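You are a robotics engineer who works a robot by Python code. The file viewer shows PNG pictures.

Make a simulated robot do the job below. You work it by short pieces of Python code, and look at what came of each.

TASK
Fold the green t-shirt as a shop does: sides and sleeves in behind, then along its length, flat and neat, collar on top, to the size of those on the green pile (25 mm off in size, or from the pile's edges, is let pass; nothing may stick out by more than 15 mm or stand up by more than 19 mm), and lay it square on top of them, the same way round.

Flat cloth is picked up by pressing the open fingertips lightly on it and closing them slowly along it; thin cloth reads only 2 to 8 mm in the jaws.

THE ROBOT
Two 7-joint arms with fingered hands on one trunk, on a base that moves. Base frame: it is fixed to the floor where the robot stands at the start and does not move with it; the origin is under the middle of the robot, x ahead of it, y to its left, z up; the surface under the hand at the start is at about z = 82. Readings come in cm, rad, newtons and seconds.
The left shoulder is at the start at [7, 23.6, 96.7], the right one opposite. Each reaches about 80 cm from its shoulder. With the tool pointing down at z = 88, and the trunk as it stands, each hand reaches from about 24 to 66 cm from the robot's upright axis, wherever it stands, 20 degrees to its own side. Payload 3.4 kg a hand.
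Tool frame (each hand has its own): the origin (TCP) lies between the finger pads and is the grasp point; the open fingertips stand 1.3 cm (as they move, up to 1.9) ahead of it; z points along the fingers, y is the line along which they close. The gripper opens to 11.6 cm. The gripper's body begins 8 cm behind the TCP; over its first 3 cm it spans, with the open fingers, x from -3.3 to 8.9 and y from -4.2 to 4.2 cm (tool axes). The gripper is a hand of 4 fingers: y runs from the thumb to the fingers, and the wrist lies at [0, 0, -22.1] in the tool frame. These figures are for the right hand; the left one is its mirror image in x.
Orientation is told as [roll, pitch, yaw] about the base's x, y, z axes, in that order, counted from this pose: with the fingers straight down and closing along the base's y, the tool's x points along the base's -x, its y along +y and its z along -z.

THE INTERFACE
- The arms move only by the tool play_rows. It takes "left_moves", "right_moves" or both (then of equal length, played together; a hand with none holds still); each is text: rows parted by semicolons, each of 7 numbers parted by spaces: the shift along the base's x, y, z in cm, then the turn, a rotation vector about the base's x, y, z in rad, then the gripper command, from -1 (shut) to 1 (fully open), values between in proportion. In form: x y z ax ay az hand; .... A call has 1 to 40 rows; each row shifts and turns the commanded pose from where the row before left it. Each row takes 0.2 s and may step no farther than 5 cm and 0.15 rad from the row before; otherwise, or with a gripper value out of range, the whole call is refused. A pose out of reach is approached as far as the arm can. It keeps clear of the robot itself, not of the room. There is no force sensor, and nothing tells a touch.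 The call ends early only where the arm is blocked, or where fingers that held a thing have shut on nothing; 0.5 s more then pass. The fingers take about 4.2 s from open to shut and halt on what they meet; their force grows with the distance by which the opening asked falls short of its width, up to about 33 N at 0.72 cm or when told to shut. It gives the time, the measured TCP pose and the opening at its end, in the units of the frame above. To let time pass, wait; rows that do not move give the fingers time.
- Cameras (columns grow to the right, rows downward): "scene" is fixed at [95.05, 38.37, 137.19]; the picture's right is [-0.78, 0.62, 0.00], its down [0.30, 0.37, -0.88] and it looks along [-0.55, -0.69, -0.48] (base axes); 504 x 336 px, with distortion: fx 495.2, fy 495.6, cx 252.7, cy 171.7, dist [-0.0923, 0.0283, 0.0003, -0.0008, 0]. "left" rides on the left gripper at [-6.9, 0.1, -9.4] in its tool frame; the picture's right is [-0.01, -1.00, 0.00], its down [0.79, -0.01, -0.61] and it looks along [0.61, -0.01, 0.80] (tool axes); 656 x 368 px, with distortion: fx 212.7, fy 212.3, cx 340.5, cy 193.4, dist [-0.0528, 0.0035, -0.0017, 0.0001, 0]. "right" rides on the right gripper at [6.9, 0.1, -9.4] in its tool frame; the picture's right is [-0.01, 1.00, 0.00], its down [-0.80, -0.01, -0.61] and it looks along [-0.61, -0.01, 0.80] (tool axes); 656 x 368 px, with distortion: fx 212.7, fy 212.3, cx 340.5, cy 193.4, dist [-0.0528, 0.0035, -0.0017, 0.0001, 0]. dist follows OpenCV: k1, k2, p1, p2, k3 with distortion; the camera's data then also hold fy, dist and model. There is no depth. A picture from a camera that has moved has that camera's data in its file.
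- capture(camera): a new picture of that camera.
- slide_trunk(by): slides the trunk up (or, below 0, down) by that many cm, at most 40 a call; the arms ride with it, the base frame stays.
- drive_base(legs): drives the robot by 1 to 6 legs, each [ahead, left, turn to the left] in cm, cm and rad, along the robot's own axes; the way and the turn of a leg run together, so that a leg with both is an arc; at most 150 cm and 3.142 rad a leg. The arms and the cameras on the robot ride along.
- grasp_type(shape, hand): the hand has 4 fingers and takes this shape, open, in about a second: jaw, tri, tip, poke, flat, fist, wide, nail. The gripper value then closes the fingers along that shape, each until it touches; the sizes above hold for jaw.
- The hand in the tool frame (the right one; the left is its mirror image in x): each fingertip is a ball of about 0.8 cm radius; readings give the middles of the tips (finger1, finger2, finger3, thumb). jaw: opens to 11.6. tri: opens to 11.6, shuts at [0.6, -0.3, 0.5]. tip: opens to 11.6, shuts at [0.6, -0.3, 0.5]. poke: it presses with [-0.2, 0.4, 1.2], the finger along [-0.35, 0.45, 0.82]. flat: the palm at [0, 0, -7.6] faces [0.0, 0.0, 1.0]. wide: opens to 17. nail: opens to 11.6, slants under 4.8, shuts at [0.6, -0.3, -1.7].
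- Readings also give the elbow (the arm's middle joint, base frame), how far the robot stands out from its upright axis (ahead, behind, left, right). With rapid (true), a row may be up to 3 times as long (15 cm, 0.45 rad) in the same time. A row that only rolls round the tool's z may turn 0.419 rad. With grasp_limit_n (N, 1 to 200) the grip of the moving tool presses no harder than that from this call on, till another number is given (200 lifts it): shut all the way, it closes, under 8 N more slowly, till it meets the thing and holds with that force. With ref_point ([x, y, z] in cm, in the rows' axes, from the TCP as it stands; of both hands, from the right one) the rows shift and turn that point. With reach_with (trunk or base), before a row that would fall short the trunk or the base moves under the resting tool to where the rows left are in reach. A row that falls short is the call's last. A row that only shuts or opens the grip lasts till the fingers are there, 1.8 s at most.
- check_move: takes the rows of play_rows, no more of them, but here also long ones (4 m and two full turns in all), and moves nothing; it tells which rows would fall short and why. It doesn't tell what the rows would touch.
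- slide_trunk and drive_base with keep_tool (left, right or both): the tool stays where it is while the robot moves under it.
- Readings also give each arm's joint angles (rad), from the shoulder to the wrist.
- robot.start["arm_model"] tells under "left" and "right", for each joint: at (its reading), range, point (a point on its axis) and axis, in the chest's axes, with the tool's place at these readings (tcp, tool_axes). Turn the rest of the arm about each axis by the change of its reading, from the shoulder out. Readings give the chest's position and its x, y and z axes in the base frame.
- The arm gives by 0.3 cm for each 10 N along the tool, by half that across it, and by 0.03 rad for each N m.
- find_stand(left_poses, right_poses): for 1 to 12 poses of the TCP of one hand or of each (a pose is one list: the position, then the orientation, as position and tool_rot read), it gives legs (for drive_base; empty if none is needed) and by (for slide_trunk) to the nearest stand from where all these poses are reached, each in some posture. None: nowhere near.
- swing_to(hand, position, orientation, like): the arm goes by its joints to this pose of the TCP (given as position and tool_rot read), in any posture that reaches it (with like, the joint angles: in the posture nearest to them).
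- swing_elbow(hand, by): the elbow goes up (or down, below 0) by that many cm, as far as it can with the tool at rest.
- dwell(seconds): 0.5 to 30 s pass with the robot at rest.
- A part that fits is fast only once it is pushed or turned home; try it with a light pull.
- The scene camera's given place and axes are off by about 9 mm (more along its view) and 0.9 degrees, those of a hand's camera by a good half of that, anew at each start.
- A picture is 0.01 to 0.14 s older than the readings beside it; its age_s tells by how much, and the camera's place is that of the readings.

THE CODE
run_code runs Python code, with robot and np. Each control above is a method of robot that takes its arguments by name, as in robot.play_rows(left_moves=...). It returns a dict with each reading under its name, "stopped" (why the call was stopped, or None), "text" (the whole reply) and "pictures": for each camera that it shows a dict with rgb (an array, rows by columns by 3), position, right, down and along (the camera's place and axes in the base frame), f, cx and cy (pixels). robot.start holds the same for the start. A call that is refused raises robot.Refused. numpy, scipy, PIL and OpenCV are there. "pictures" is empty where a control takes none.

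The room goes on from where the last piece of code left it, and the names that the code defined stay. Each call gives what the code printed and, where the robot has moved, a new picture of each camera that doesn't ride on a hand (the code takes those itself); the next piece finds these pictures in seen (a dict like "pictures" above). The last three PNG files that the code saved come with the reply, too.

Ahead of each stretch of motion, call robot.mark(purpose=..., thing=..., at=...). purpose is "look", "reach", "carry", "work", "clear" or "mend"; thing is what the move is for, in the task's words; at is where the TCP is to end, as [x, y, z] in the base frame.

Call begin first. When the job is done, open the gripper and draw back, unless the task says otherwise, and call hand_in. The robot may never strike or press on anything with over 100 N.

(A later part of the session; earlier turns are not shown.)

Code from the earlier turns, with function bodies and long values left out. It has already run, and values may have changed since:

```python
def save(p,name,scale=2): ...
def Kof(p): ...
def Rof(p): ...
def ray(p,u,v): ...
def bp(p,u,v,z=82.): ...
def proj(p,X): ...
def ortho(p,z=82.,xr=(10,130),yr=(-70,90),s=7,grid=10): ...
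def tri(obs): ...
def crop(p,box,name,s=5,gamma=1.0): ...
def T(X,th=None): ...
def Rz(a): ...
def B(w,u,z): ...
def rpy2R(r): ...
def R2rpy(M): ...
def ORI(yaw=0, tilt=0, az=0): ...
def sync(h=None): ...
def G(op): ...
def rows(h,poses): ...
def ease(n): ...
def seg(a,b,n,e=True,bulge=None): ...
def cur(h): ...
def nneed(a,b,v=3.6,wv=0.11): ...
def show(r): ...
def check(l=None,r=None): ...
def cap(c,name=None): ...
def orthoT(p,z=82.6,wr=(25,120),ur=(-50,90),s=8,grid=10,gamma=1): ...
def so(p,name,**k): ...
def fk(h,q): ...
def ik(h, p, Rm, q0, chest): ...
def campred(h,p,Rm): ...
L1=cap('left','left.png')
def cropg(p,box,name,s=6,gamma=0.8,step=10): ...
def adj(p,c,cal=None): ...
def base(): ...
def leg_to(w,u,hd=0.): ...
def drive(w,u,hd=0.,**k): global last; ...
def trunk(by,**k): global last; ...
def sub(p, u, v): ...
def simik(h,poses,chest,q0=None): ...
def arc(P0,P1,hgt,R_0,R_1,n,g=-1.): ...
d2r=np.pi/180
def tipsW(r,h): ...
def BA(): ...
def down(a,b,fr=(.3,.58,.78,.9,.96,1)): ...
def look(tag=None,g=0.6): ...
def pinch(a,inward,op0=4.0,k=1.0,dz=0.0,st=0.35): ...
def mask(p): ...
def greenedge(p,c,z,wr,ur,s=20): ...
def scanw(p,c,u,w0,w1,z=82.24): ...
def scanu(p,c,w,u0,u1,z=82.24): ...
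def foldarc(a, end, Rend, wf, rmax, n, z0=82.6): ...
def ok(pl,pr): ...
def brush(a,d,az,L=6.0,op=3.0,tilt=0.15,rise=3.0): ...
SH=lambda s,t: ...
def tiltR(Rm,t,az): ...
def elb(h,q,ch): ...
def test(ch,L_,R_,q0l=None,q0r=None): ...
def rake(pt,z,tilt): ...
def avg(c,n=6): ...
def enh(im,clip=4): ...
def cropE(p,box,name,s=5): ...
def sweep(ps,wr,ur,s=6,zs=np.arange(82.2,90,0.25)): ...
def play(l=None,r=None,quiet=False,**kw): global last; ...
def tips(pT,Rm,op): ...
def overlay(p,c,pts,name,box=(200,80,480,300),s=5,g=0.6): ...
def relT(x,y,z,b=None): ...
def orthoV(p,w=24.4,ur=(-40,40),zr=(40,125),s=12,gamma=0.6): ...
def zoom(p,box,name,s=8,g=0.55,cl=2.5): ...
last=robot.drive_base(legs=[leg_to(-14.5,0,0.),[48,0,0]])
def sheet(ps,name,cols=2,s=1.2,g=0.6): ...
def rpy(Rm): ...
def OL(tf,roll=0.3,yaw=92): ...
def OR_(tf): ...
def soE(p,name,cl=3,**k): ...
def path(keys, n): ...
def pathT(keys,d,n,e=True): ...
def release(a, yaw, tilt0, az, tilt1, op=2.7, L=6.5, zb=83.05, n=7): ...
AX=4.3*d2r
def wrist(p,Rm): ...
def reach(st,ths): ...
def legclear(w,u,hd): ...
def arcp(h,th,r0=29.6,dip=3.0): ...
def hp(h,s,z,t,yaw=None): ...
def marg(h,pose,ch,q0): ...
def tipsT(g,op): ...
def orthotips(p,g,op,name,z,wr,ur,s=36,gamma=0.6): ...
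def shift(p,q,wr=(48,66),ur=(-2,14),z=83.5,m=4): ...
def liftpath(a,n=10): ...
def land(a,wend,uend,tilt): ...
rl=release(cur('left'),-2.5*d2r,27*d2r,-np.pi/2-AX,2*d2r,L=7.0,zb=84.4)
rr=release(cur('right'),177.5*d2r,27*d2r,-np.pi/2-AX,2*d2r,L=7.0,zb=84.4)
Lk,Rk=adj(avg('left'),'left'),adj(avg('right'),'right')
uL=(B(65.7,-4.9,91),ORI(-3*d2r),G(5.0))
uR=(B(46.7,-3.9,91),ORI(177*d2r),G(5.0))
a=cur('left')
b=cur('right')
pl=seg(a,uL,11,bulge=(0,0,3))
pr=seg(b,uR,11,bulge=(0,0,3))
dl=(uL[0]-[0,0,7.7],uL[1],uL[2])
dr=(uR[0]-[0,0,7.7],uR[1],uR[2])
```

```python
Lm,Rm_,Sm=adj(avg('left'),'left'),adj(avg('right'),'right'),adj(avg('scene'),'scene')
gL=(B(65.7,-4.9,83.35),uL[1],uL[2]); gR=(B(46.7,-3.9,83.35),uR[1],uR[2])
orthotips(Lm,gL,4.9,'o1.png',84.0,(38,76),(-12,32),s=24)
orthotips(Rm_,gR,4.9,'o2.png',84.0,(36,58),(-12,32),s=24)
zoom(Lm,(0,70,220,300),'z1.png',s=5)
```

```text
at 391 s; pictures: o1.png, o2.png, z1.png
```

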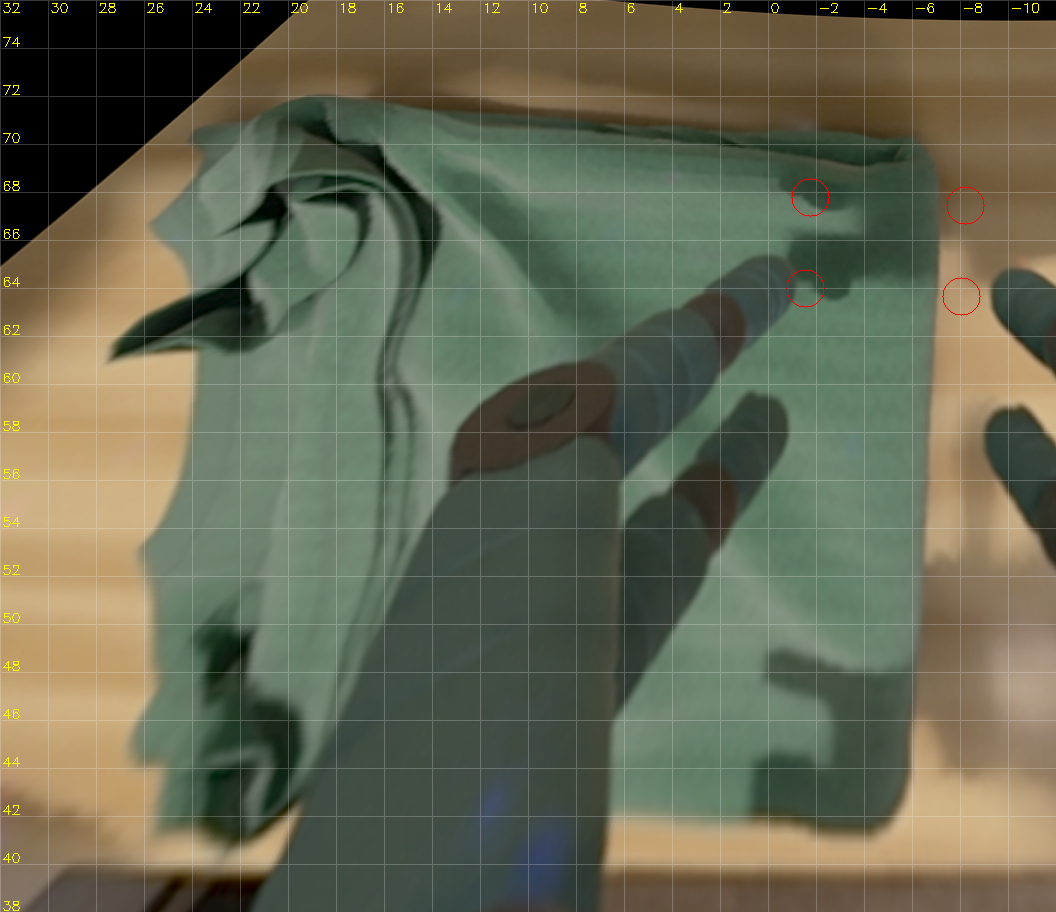

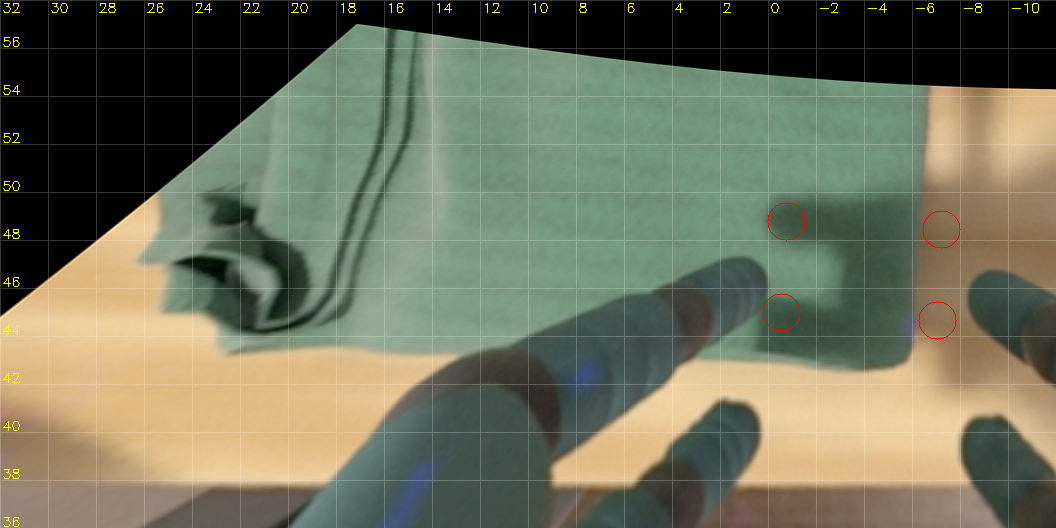

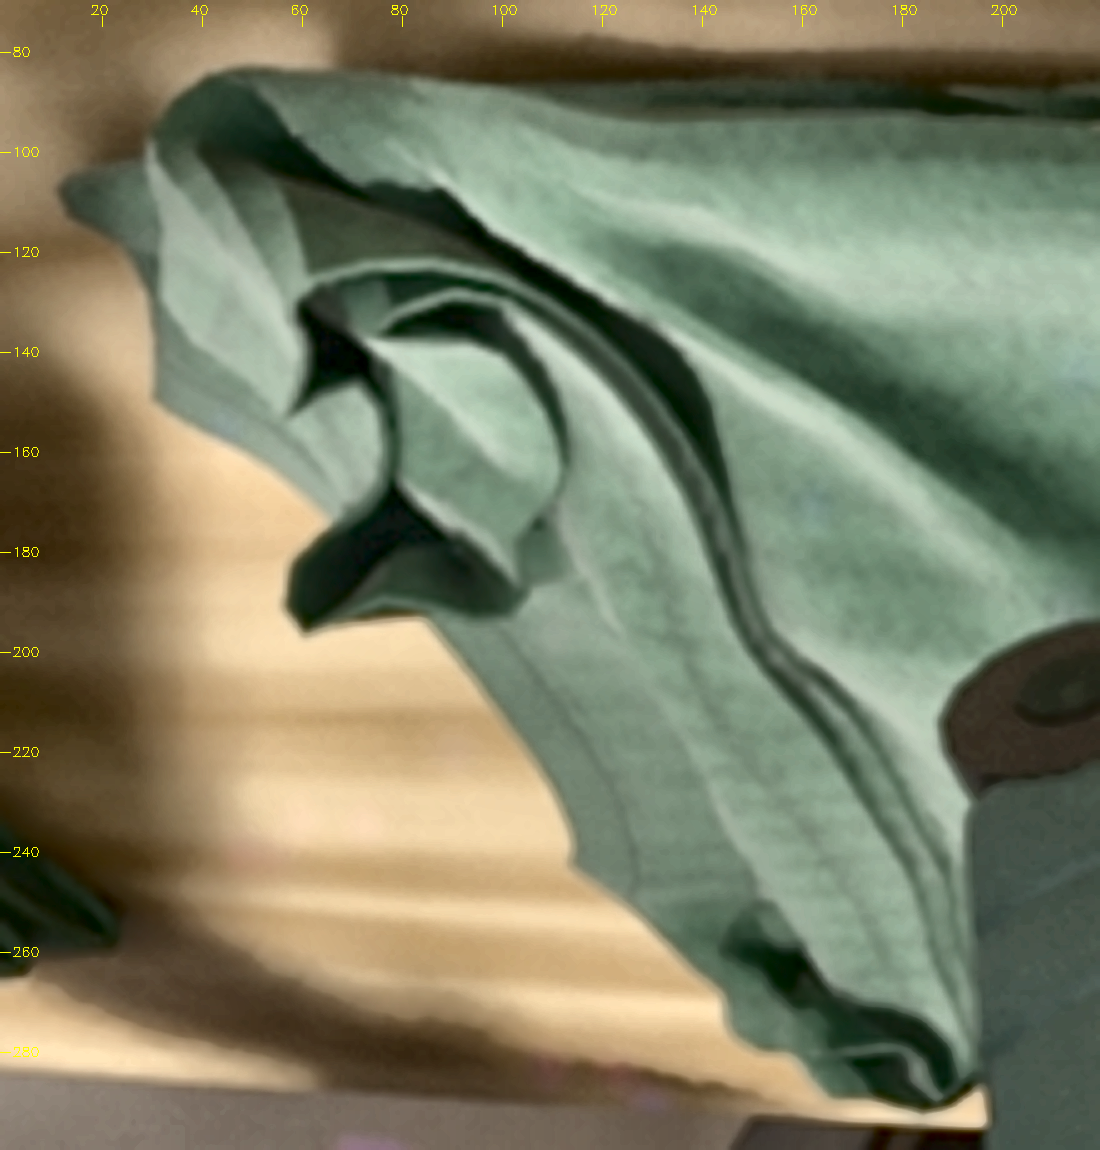

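```python
gL=(B(65.7,-5.25,83.38),uL[1],G(4.4)); gR=(B(46.8,-4.25,83.38),uR[1],G(4.4))
pl=down(cur('left'),gL,fr=(.25,.5,.68,.8,.89,.95,1)); pr=down(cur('right'),gR,fr=(.25,.5,.68,.8,.89,.95,1))
pl+=[pl[-1]]+pinch(gL,(0.052,1),op0=4.4,k=0.85,dz=0,st=0.3); pr+=[pr[-1]]+pinch(gR,(0.052,1),op0=4.4,k=0.85,dz=0,st=0.3)
print(len(pl)); ok(pl,pr); play(pl,pr); l,r,s=look()
print(last['left_fingertips'],last['right_fingertips'])
```

```text
21
t 395.3 stopped None base [31.49, 22.72, -0.982] chest z 122.65
  left T [65.67 -3.81 83.79] cmd [65.79 -3.51 83.38] rot [-0.005, -0.005, -0.3] open 1.75 q [1.299, 0.131, -1.709, 1.045, -1.731, 1.281, 0.068] elb [ 66.  26. 115.]
  right T [46.92 -2.63 83.7 ] cmd [46.89 -2.51 83.38] rot [0.0, 0.004, 2.834] open 1.8 q [1.363, 0.602, -1.885, 1.92, -1.901, 1.232, -0.845] elb [ 23. -18. 117.]
[[-1.86, 0.95, 0.16], [1.92, 0.79, 0.15], [1.93, -1.2, 0.36], [-1.84, -1.26, 0.18]] [[1.84, 1.07, 0.21], [-1.9, 1.05, 0.19], [-1.92, -0.88, 0.16], [1.95, -0.96, 0.01]]
at 395 s; pictures: scene, left.png, right.png, scene.png
```

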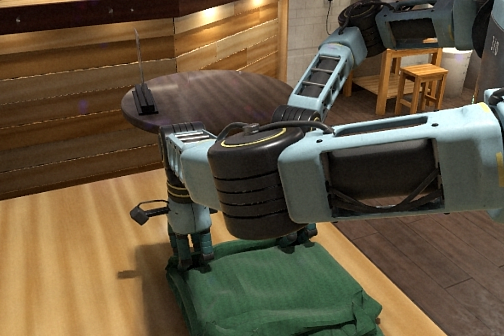

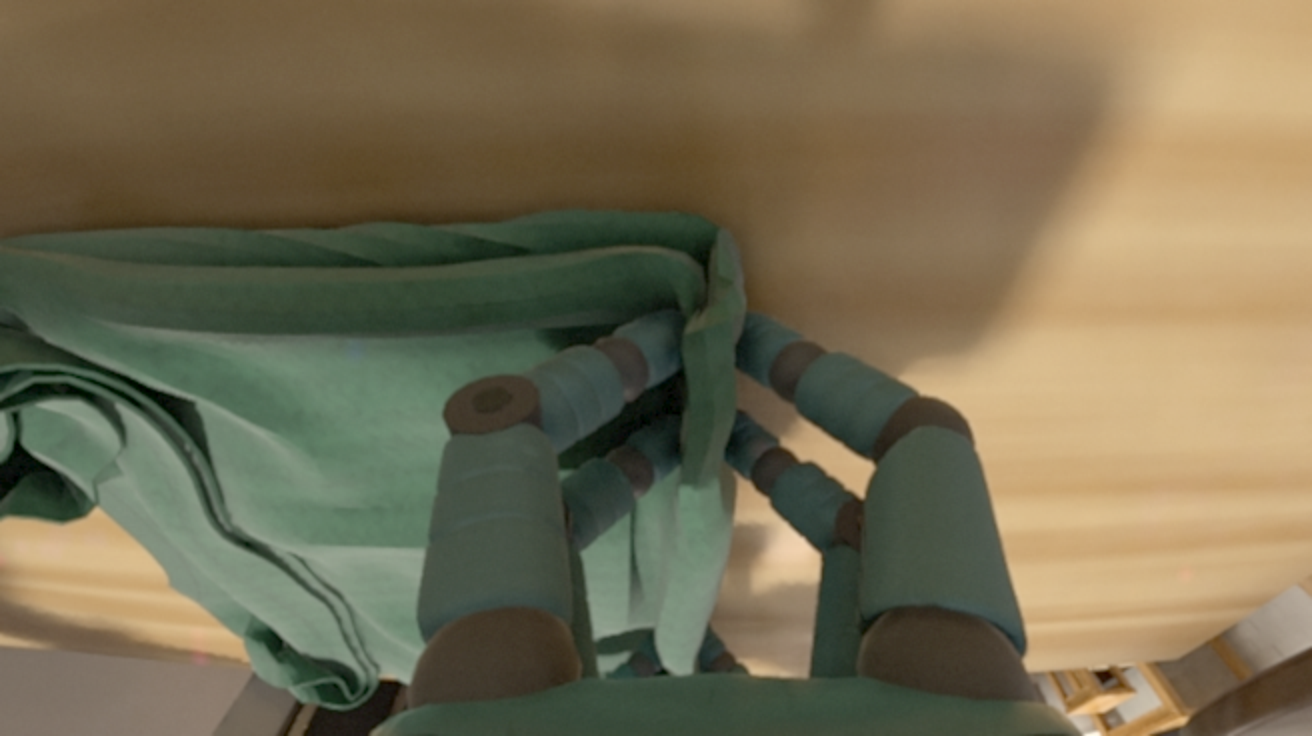

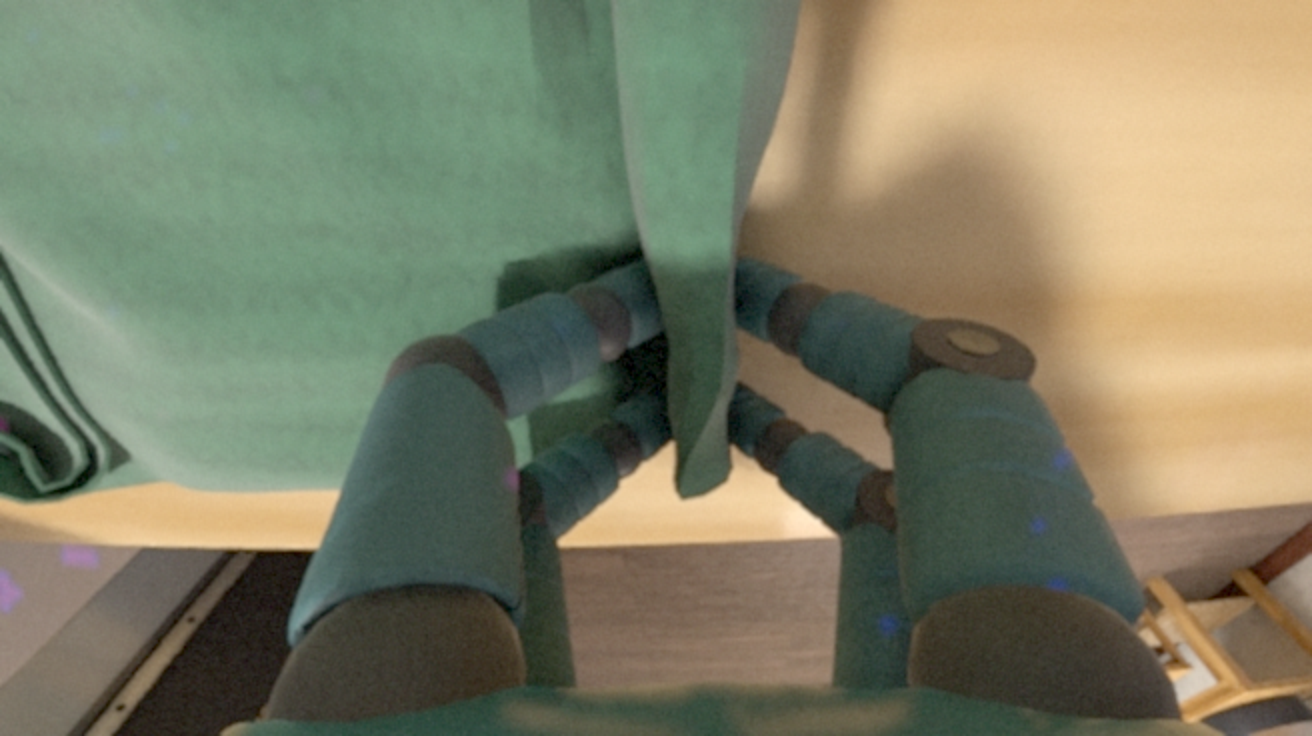

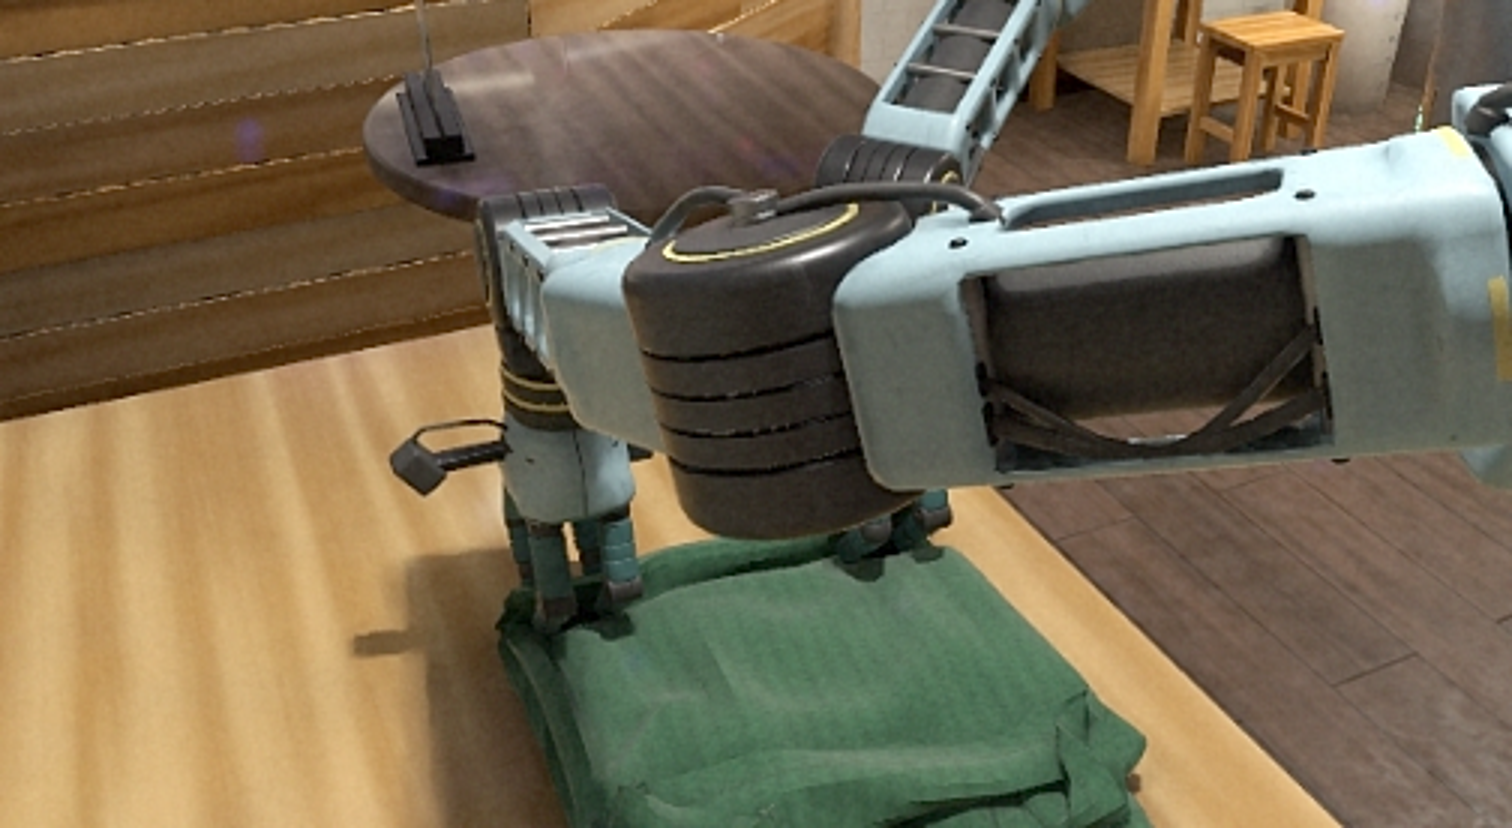

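```python
def dp(h,w,z,t,uc=63.9,sep=18.9):
    return (np.array([w,uc+(sep/2 if h=='left' else -sep/2),z]),ORI((90 if h=='left' else 270)*d2r,t*d2r,0))
keys=[(88,120,65),(88,114,68),(79,110,62),(66,99,52),(56,90,44),(51.5,87.3,40),(45,87.5,15)]
for st in((24,26,122.7,0.55),(26,27,122.7,0.55),(25,28,122.7,0.7),(25,24,122.7,0.4)):
    test(st,[dp('left',*k) for k in keys],[dp('right',*k) for k in keys],[1.5,.6,-1.7,1.3,-1.7,1.0,0.3],[1.5,.4,-1.8,1.6,-1.8,1.2,-1.2])
```

```text
stand (24, 26, 122.7, 0.55)
   left [ 88.    73.35 120.  ] err 0.0 [ 1.62  0.25 -1.38  0.7  -1.53  0.61 -0.18] elb [ 38.  67. 125.]
   left [ 88.    73.35 114.  ] err 0.0 [ 1.5   0.31 -1.41  0.8  -1.58  0.44 -0.15] elb [ 37.  69. 121.]
   left [ 79.    73.35 110.  ] err 0.0 [ 1.44  0.68 -1.45  1.37 -1.91  0.52  0.27] elb [ 29.  75. 120.]
   left [66.   73.35 99.  ] err 0.0 [ 1.28  1.05 -1.52  1.8  -2.09  0.53  0.42] elb [ 19.  77. 118.]
   left [56.   73.35 90.  ] err 0.0 [ 1.13  1.26 -1.62  1.95 -2.21  0.46  0.44] elb [ 13.  76. 118.]
   left [51.5  73.35 87.3 ] err 0.0 [ 1.09  1.35 -1.66  2.01 -2.22  0.45  0.42] elb [ 10.  76. 118.]
   left [45.   73.35 87.5 ] err 0.0 [ 1.21  1.35 -1.63  2.05 -1.9   0.99  0.22] elb [ 11.  76. 119.]
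   right [ 88.    54.45 120.  ] err 0.0 [ 1.97  0.03 -1.99  1.09 -2.17  1.43 -1.47] elb [ 63.  25. 132.]
   right [ 88.    54.45 114.  ] err 0.0 [ 1.88  0.01 -2.07  1.14 -2.28  1.42 -1.31] elb [ 64.  25. 130.]
   right [ 79.    54.45 110.  ] err 0.0 [ 1.88 -0.01 -2.02  1.37 -2.2   1.59 -1.16] elb [ 63.  26. 130.]
   right [66.   54.45 99.  ] err 0.0 [ 1.69 -0.17 -2.    1.48 -2.13  1.7  -0.89] elb [ 61.  29. 125.]
   right [56.   54.45 90.  ] err 0.0 [ 1.47 -0.35 -2.04  1.39 -2.13  1.68 -0.73] elb [ 57.  32. 119.]
   right [51.5  54.45 87.3 ] err 0.0 [ 1.21 -0.35 -1.91  1.34 -2.35  1.79 -0.79] elb [ 55.  32. 113.]
   right [45.   54.45 87.5 ] err 0.0 [ 1.14 -0.25 -1.69  1.44 -2.17  1.68 -0.86] elb [ 57.  30. 112.]
stand (26, 27, 122.7, 0.55)
   left [ 88.    73.35 120.  ] err 0.0 [ 1.63  0.38 -1.45  0.95 -1.64  0.59  0.03] elb [ 38.  71. 125.]
   left [ 88.    73.35 114.  ] err 0.0 [ 1.52  0.43 -1.48  1.02 -1.74  0.42  0.11] elb [ 37.  72. 122.]
   left [ 79.    73.35 110.  ] err 0.0 [ 1.46  0.76 -1.5   1.51 -1.99  0.52  0.4 ] elb [ 29.  76. 121.]
   left [66.   73.35 99.  ] err 0.0 [ 1.31  1.12 -1.58  1.9  -2.16  0.52  0.51] elb [ 19.  78. 119.]
   left [56.   73.35 90.  ] err 0.0 [ 1.16  1.32 -1.68  2.04 -2.3   0.45  0.53] elb [ 13.  77. 119.]
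   left [51.5  73.35 87.3 ] err 0.0 [ 1.12  1.41 -1.73  2.08 -2.31  0.43  0.49] elb [ 11.  77. 119.]
   left [45.   73.35 87.5 ] err 0.0 [ 1.23  1.41 -1.69  2.13 -1.94  0.97  0.25] elb [ 11.  77. 120.]
   right [ 88.    54.45 120.  ] err 0.0 [ 2.    0.07 -1.98  1.23 -2.17  1.5  -1.41] elb [ 65.  24. 133.]
   right [ 88.    54.45 114.  ] err 0.0 [ 1.91  0.05 -2.06  1.28 -2.28  1.48 -1.26] elb [ 66.  25. 131.]
   right [ 79.    54.45 110.  ] err 0.0 [ 1.89  0.01 -2.    1.47 -2.19  1.64 -1.11] elb [ 65.  26. 130.]
   right [66.   54.45 99.  ] err 0.0 [ 1.69 -0.17 -1.98  1.55 -2.13  1.75 -0.84] elb [ 63.  30. 125.]
   right [56.   54.45 90.  ] err 0.0 [ 1.44 -0.35 -2.02  1.44 -2.15  1.74 -0.69] elb [ 59.  33. 118.]
   right [51.5  54.45 87.3 ] err 0.0 [ 1.15 -0.35 -1.88  1.38 -2.41  1.86 -0.78] elb [ 57.  32. 112.]
   right [45.   54.45 87.5 ] err 0.0 [ 1.07 -0.26 -1.67  1.49 -2.25  1.75 -0.84] elb [ 58.  31. 110.]
stand (25, 28, 122.7, 0.7)
   left [ 88.    73.35 120.  ] err 0.1 [ 1.66 -0.19 -1.28  0.2  -1.35  0.65 -0.53] elb [ 40.  61. 126.]
   left [ 88.    73.35 114.  ] err 0.5 [ 1.54 -0.25 -1.17  0.08 -1.25  0.54 -0.8 ] elb [ 41.  60. 123.]
   left [ 79.    73.35 110.  ] err 7.0 [ 1.53 -0.16 -1.16  0.08 -1.28  0.76 -0.83] elb [ 40.  62. 123.]
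   left [66.   73.35 99.  ] err 14.0 [ 1.37 -0.   -1.13  0.08 -1.27  0.99 -1.02] elb [ 37.  66. 118.]
   left [56.   73.35 90.  ] err 17.1 [ 1.17  0.14 -1.09  0.08 -1.23  1.08 -1.24] elb [ 34.  68. 113.]
   left [51.5  73.35 87.3 ] err 18.2 [ 1.1   0.21 -1.09  0.08 -1.22  1.13 -1.3 ] elb [ 32.  69. 112.]
   left [45.   73.35 87.5 ] err 17.9 [ 1.23  0.11 -1.26  0.08 -1.65  1.42 -0.81] elb [ 35.  68. 114.]
   right [ 88.    54.45 120.  ] err 0.0 [ 2.04  0.36 -2.01  1.48 -2.22  1.58 -1.35] elb [ 68.  24. 134.]
   right [ 88.    54.45 114.  ] err 0.0 [ 1.95  0.34 -2.08  1.52 -2.33  1.57 -1.2 ] elb [ 69.  25. 131.]
   right [ 79.    54.45 110.  ] err 0.0 [ 1.91  0.28 -2.02  1.69 -2.23  1.73 -1.05] elb [ 68.  27. 131.]
   right [66.   54.45 99.  ] err 0.0 [ 1.68  0.07 -1.98  1.75 -2.15  1.83 -0.75] elb [ 66.  32. 125.]
   right [56.   54.45 90.  ] err 0.0 [ 1.45 -0.13 -2.01  1.63 -2.15  1.81 -0.58] elb [ 62.  36. 118.]
   right [51.5  54.45 87.3 ] err 0.0 [ 1.36 -0.22 -2.01  1.57 -2.15  1.79 -0.53] elb [ 59.  37. 116.]
   right [45.   54.45 87.5 ] err 0.0 [ 1.3  -0.08 -1.81  1.68 -2.01  1.61 -0.61] elb [ 62.  35. 115.]
stand (25, 24, 122.7, 0.4)
   left [ 88.    73.35 120.  ] err 0.0 [ 1.63  0.65 -1.44  1.06 -1.63  0.6   0.02] elb [ 38.  71. 124.]
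   left [ 88.    73.35 114.  ] err 0.0 [ 1.5   0.69 -1.47  1.13 -1.71  0.42  0.08] elb [ 37.  71. 122.]
   left [ 79.    73.35 110.  ] err 0.0 [ 1.46  1.01 -1.5   1.56 -1.91  0.49  0.32] elb [ 29.  75. 121.]
   left [66.   73.35 99.  ] err 0.0 [ 1.31  1.37 -1.6   1.92 -2.05  0.44  0.41] elb [ 19.  76. 120.]
   left [56.   73.35 90.  ] err 0.0 [ 1.17  1.55 -1.74  2.03 -2.19  0.34  0.43] elb [ 14.  75. 121.]
   left [51.5  73.35 87.3 ] err 0.0 [ 1.13  1.62 -1.78  2.07 -2.19  0.31  0.38] elb [ 12.  74. 122.]
   left [45.   73.35 87.5 ] err 0.0 [ 1.19  1.65 -1.68  2.12 -1.86  0.88  0.15] elb [ 12.  74. 122.]
   right [ 88.    54.45 120.  ] err 0.1 [ 1.72 -0.35 -1.58  0.58 -2.55  1.4  -1.75] elb [ 58.  26. 126.]
   right [ 88.    54.45 114.  ] err 0.0 [ 1.61 -0.32 -1.68  0.67 -2.64  1.38 -1.6 ] elb [ 59.  25. 123.]
   right [ 79.    54.45 110.  ] err 0.0 [ 1.57 -0.26 -1.66  1.03 -2.59  1.64 -1.45] elb [ 60.  24. 123.]
   right [66.   54.45 99.  ] err 0.1 [ 1.21 -0.35 -1.57  1.19 -2.8   1.85 -1.33] elb [ 57.  25. 114.]
   right [56.   54.45 90.  ] err 2.5 [ 0.99 -0.35 -1.67  1.3  -2.81  1.84 -1.16] elb [ 55.  24. 109.]
   right [51.5  54.45 87.3 ] err 3.6 [ 0.9  -0.35 -1.69  1.34 -2.81  1.83 -1.11] elb [ 53.  24. 107.]
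   right [45.   54.45 87.5 ] err 2.8 [ 0.92 -0.35 -1.57  1.37 -2.45  1.73 -1.09] elb [ 54.  24. 108.]
at 395 s; pictures: none, as the robot has not moved
```

```python
a=cur('left'); b=cur('right')
AZ=-np.pi/2-3*d2r
def lift(a):
    p=T(a[0]); ks=[]
    for s_,z,t in((0,p[2],0),(0.8,90,0),(2.5,100,14),(3.5,110,36),(3,119.5,58)):
        ks.append((B(p[0]+0.052*s_,p[1]+s_,z),tiltR(a[1],t*d2r,AZ),-1.))
    d=np.r_[0,np.cumsum([np.linalg.norm(ks[i+1][0]-ks[i][0]) for i in range(4)])]; return pathT(ks,d/d[-1],22)
pl=lift(a); pr=lift(b)
ok(pl,pr)
robot.mark(purpose='carry',thing='folded green t-shirt',at=[float(v) for v in B(51.5,73.4,87.3)])
play(pl,pr); l,r,s=look()
```

```text
t 401.4 stopped None base [31.49, 22.72, -0.982] chest z 122.65
  left T [ 65.94  -0.5  119.48] cmd [ 65.95  -0.51 119.5 ] rot [-1.012, -0.002, -0.3] open 1.6 q [1.548, 0.986, -1.253, 2.129, -1.73, 0.857, 0.351] elb [ 73.  47. 123.]
  right T [ 47.09   0.54 119.49] cmd [ 47.05   0.49 119.5 ] rot [1.016, -0.002, 2.84] open 1.67 q [2.609, -0.059, -1.899, 1.984, -1.196, 1.833, -0.604] elb [ 28.   1. 146.]
at 402 s; pictures: scene, left.png, right.png, scene.png
```

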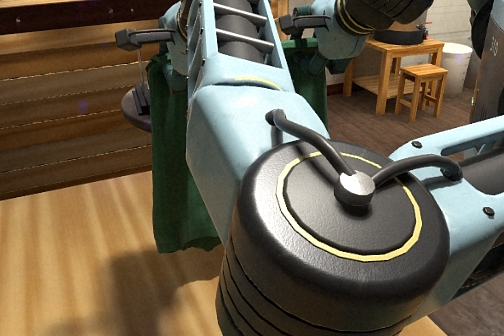

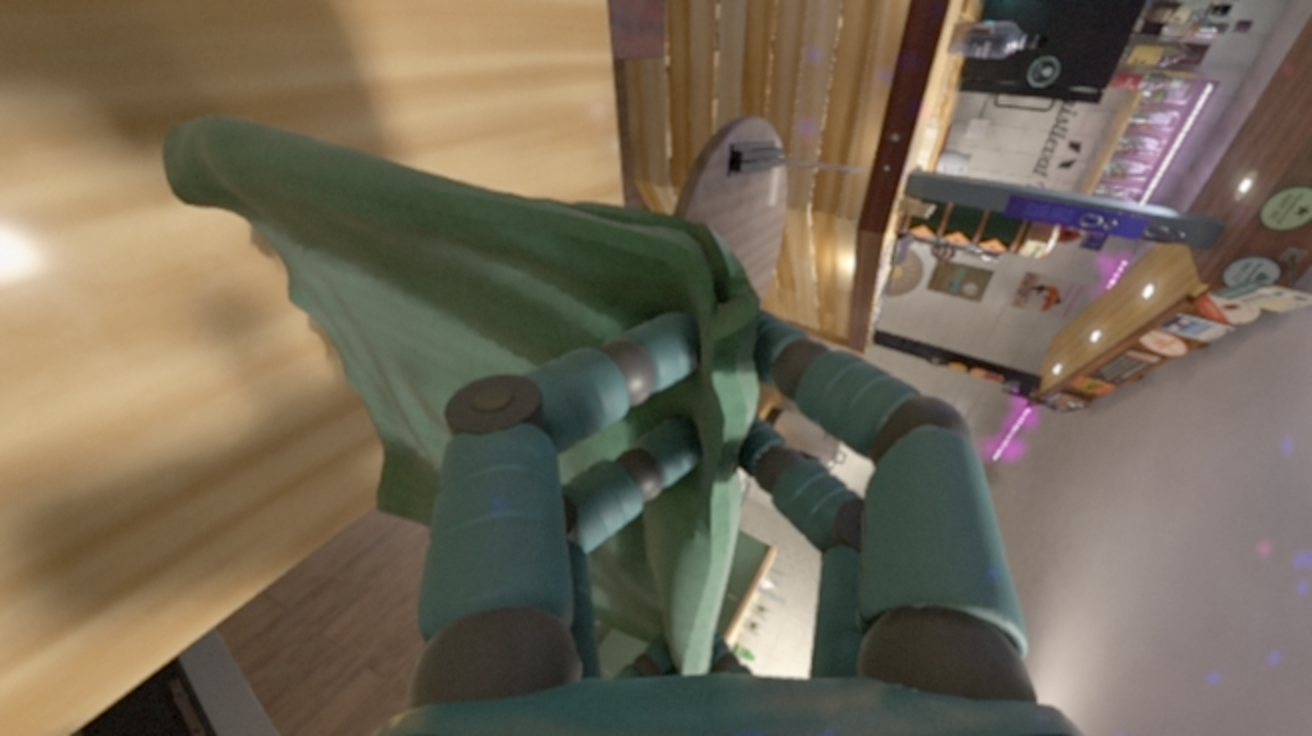

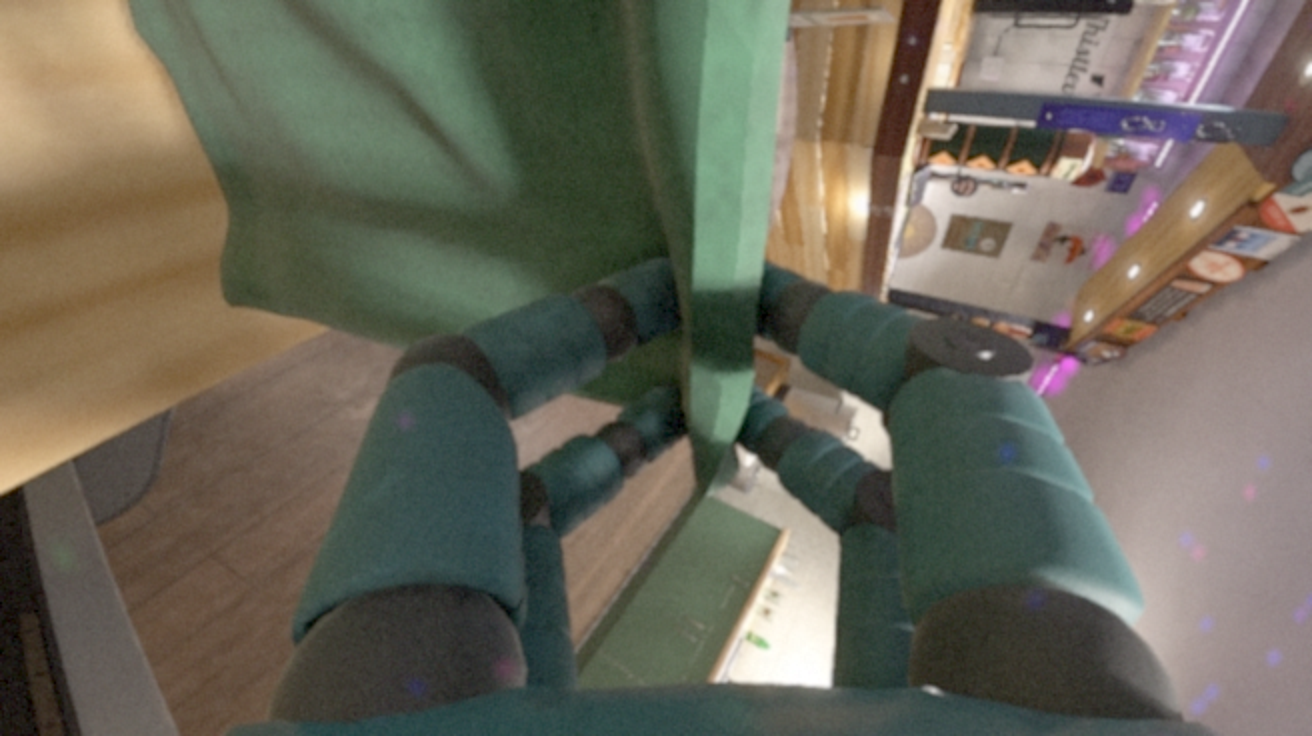

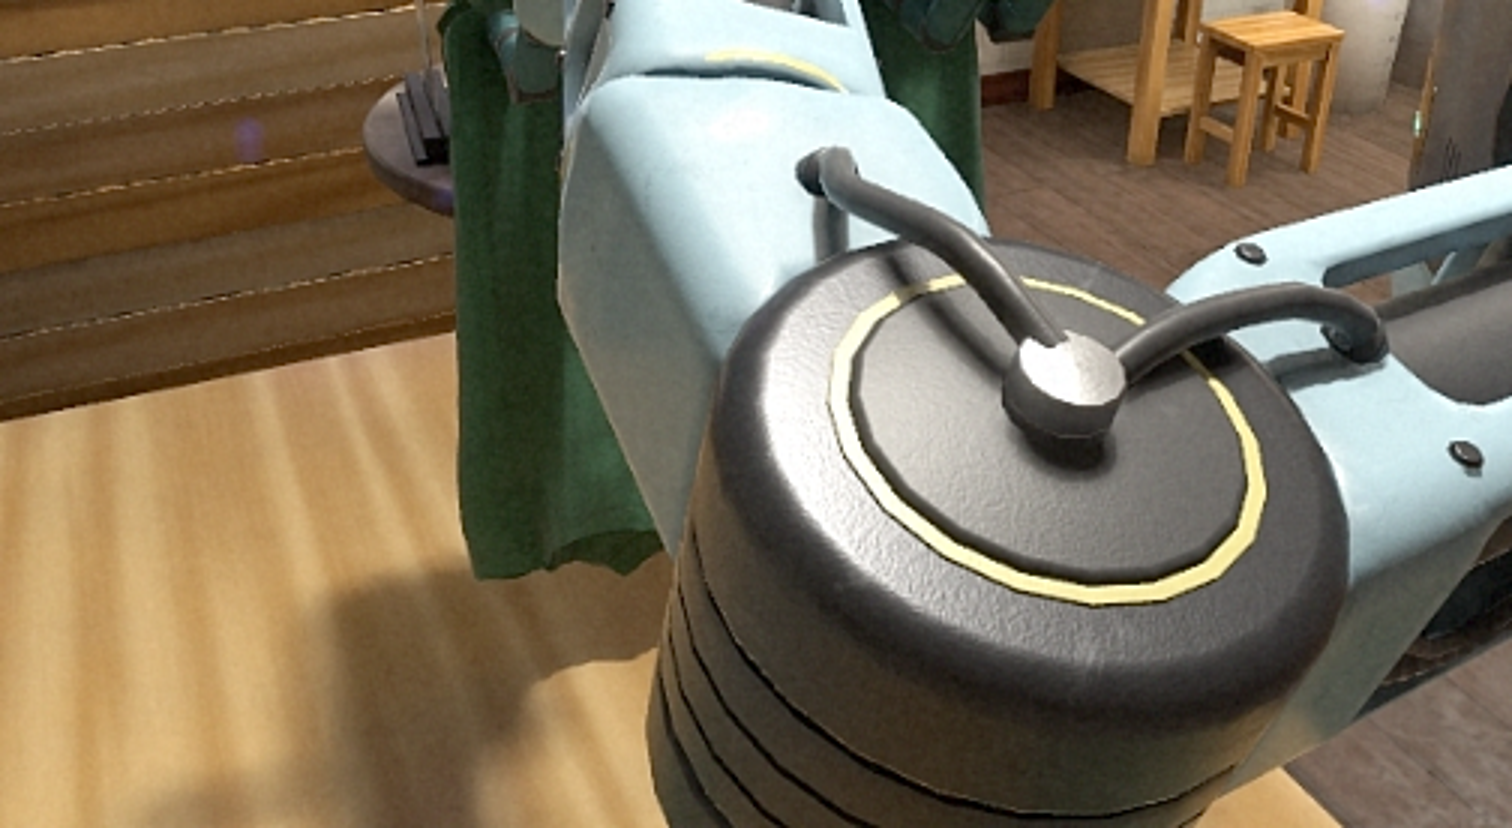

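```python
Ln,Rn,Sn=adj(avg('left'),'left'),adj(avg('right'),'right'),adj(avg('scene'),'scene')
zoom(Ln,(70,45,400,290),'z1.png',s=4)
zoom(Rn,(40,0,400,220),'z2.png',s=4)
zoom(Sn,(135,150,245,265),'z3.png',s=9)
```

```text
at 402 s; pictures: z1.png, z2.png, z3.png
```

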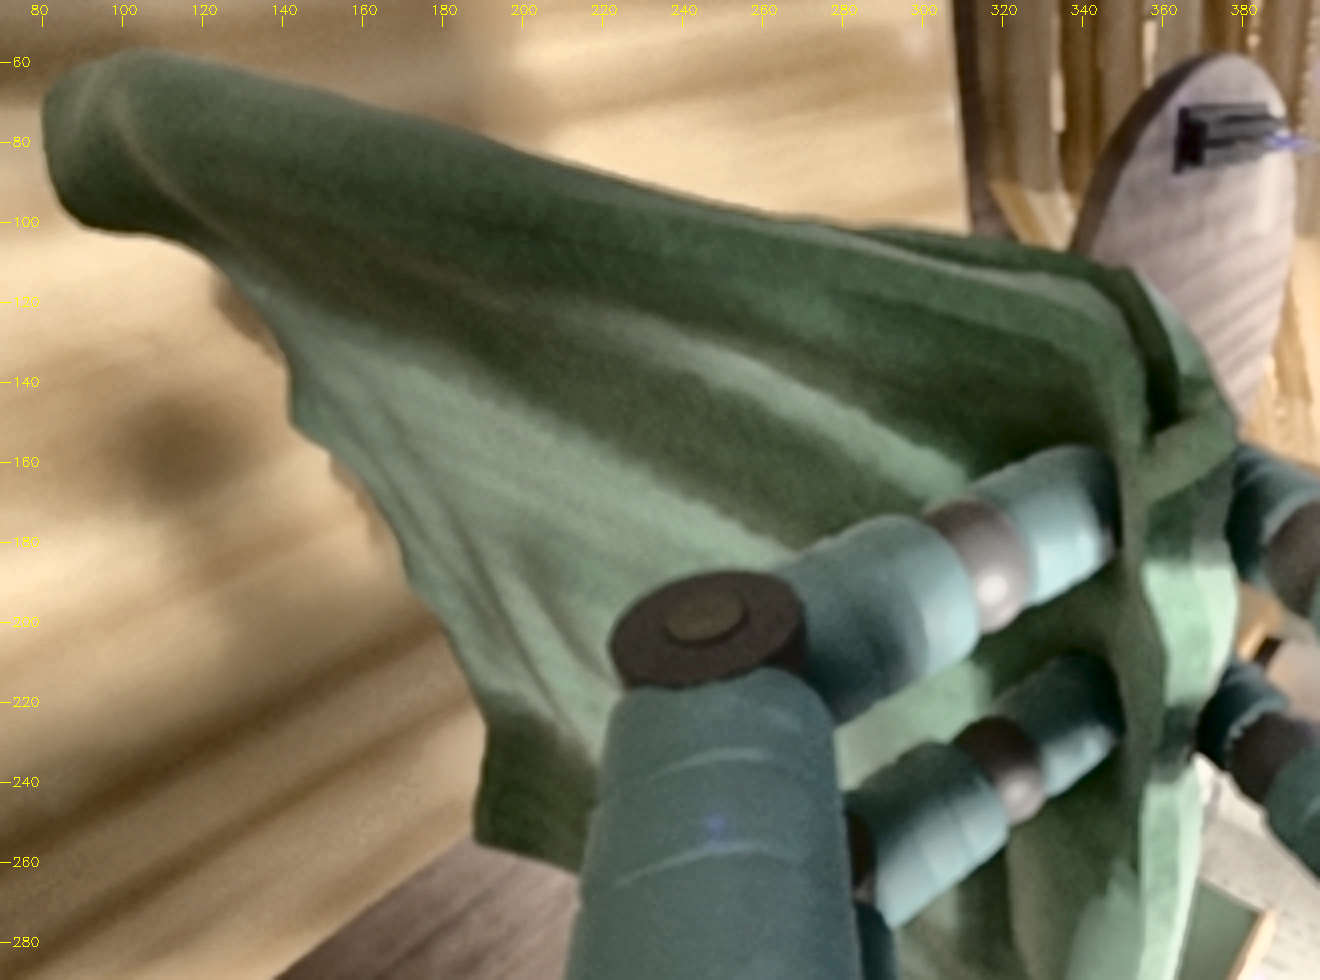

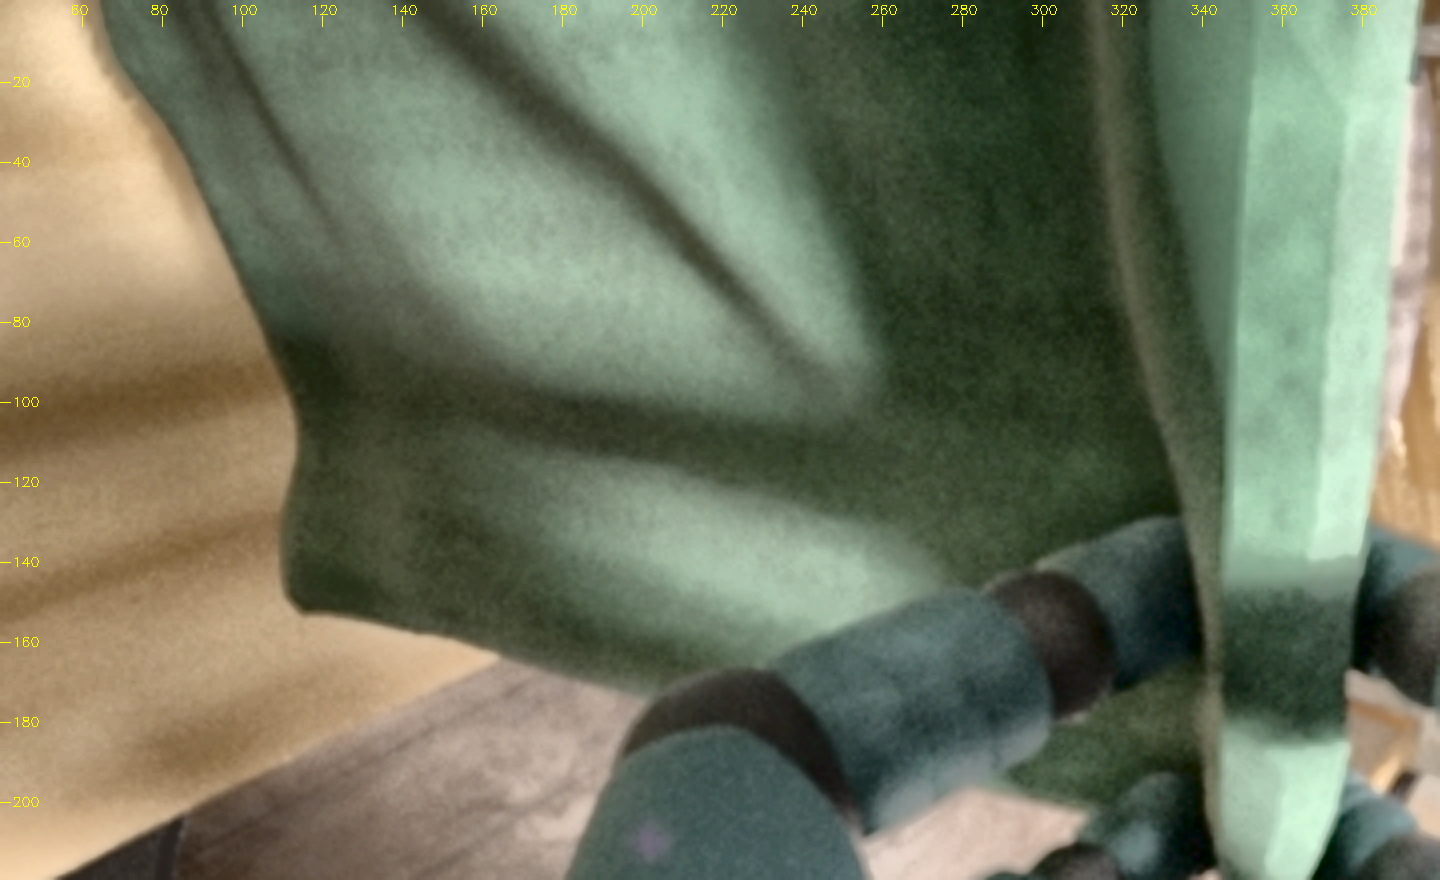

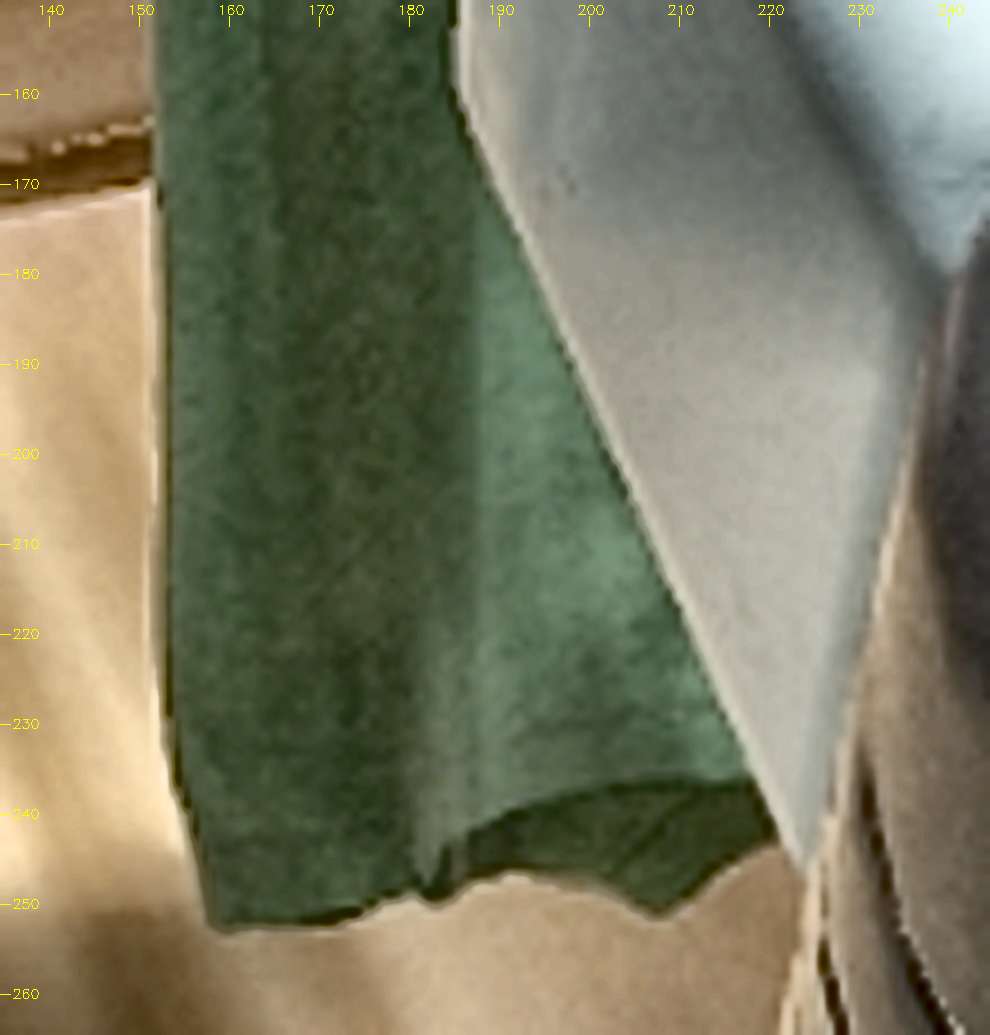

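```python
for n,o in (('nearhem',[(Ln,188.5,255),(Rn,113,152)]),('nearhem2',[(Ln,191,226),(Rn,113.5,104)]),('collar',[(Ln,143,151),(Sn,208,251)]),('farhemA',[(Ln,88,63),(Sn,158,252)]),('farhemB',[(Ln,82,88),(Sn,168,252)]),('farhemC',[(Ln,110,104),(Sn,182,246)]),('mid',[(Ln,172,189),(Rn,68,12)])):
    X,e=tri(o); print(n,T(X).round(1),e)
print(T(Ln['position']),T(Rn['position']))
for uu in(-3,0,3):
    d=T(ray(Sn,208,251)); o=T(Sn['position']); print('collar on plane u',uu,(o+d*(uu-o[1])/d[1]).round(1), 'hem', (o+T(ray(Sn,208,236.5))*(uu-o[1])/T(ray(Sn,208,236.5))[1]).round(1))
```

```text
nearhem [43.5  4.7 90.9] [array([ 0.1, -0.1]), array([-0.2,  0.1])]
nearhem2 [48.   1.9 90.4] [array([-0.3,  0.1]), array([ 0.5, -0.1])]
collar [62.9  1.6 89.4] [array([-5.6, -8.3]), array([ 6.3, -3.6])]
farhemA [72.   2.1 91.8] [array([0.5, 1.3]), array([-0.8,  0.1])]
farhemB [70.5  3.7 92.5] [array([-1.2, -2.5]), array([ 1.5, -0.4])]
farhemC [68.3  2.3 91.9] [array([0.1, 0.2]), array([-0.2,  0. ])]
mid [56.1  1.4 91.6] [array([-0., -0.]), array([0.1, 0. ])]
[ 74.11319484   7.74651702 124.20293453] [ 53.59308937   8.15461015 123.984816  ]
collar on plane u -3 [62.5 -3.  85.4] hem [62.4 -3.  88.3]
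collar on plane u 0 [63.5  0.  87.8] hem [63.3  0.  90.6]
collar on plane u 3 [64.4  3.  90.2] hem [64.3  3.  92.9]
at 402 s; pictures: none, as the robot has not moved
```

```python
L1a=adj(L1,'left')
so(L1a,'o1.png',z=84.8,wr=(40,90),ur=(42,88),s=20,grid=5,gamma=0.6)
so(Lk,'o2.png',z=84.8,wr=(40,80),ur=(40,70),s=20,grid=5,gamma=0.6)
print(T(L1a['position']))
```

```text
[ 52.63651207  52.57149136 125.53182912]
at 402 s; pictures: o1.png, o2.png
```

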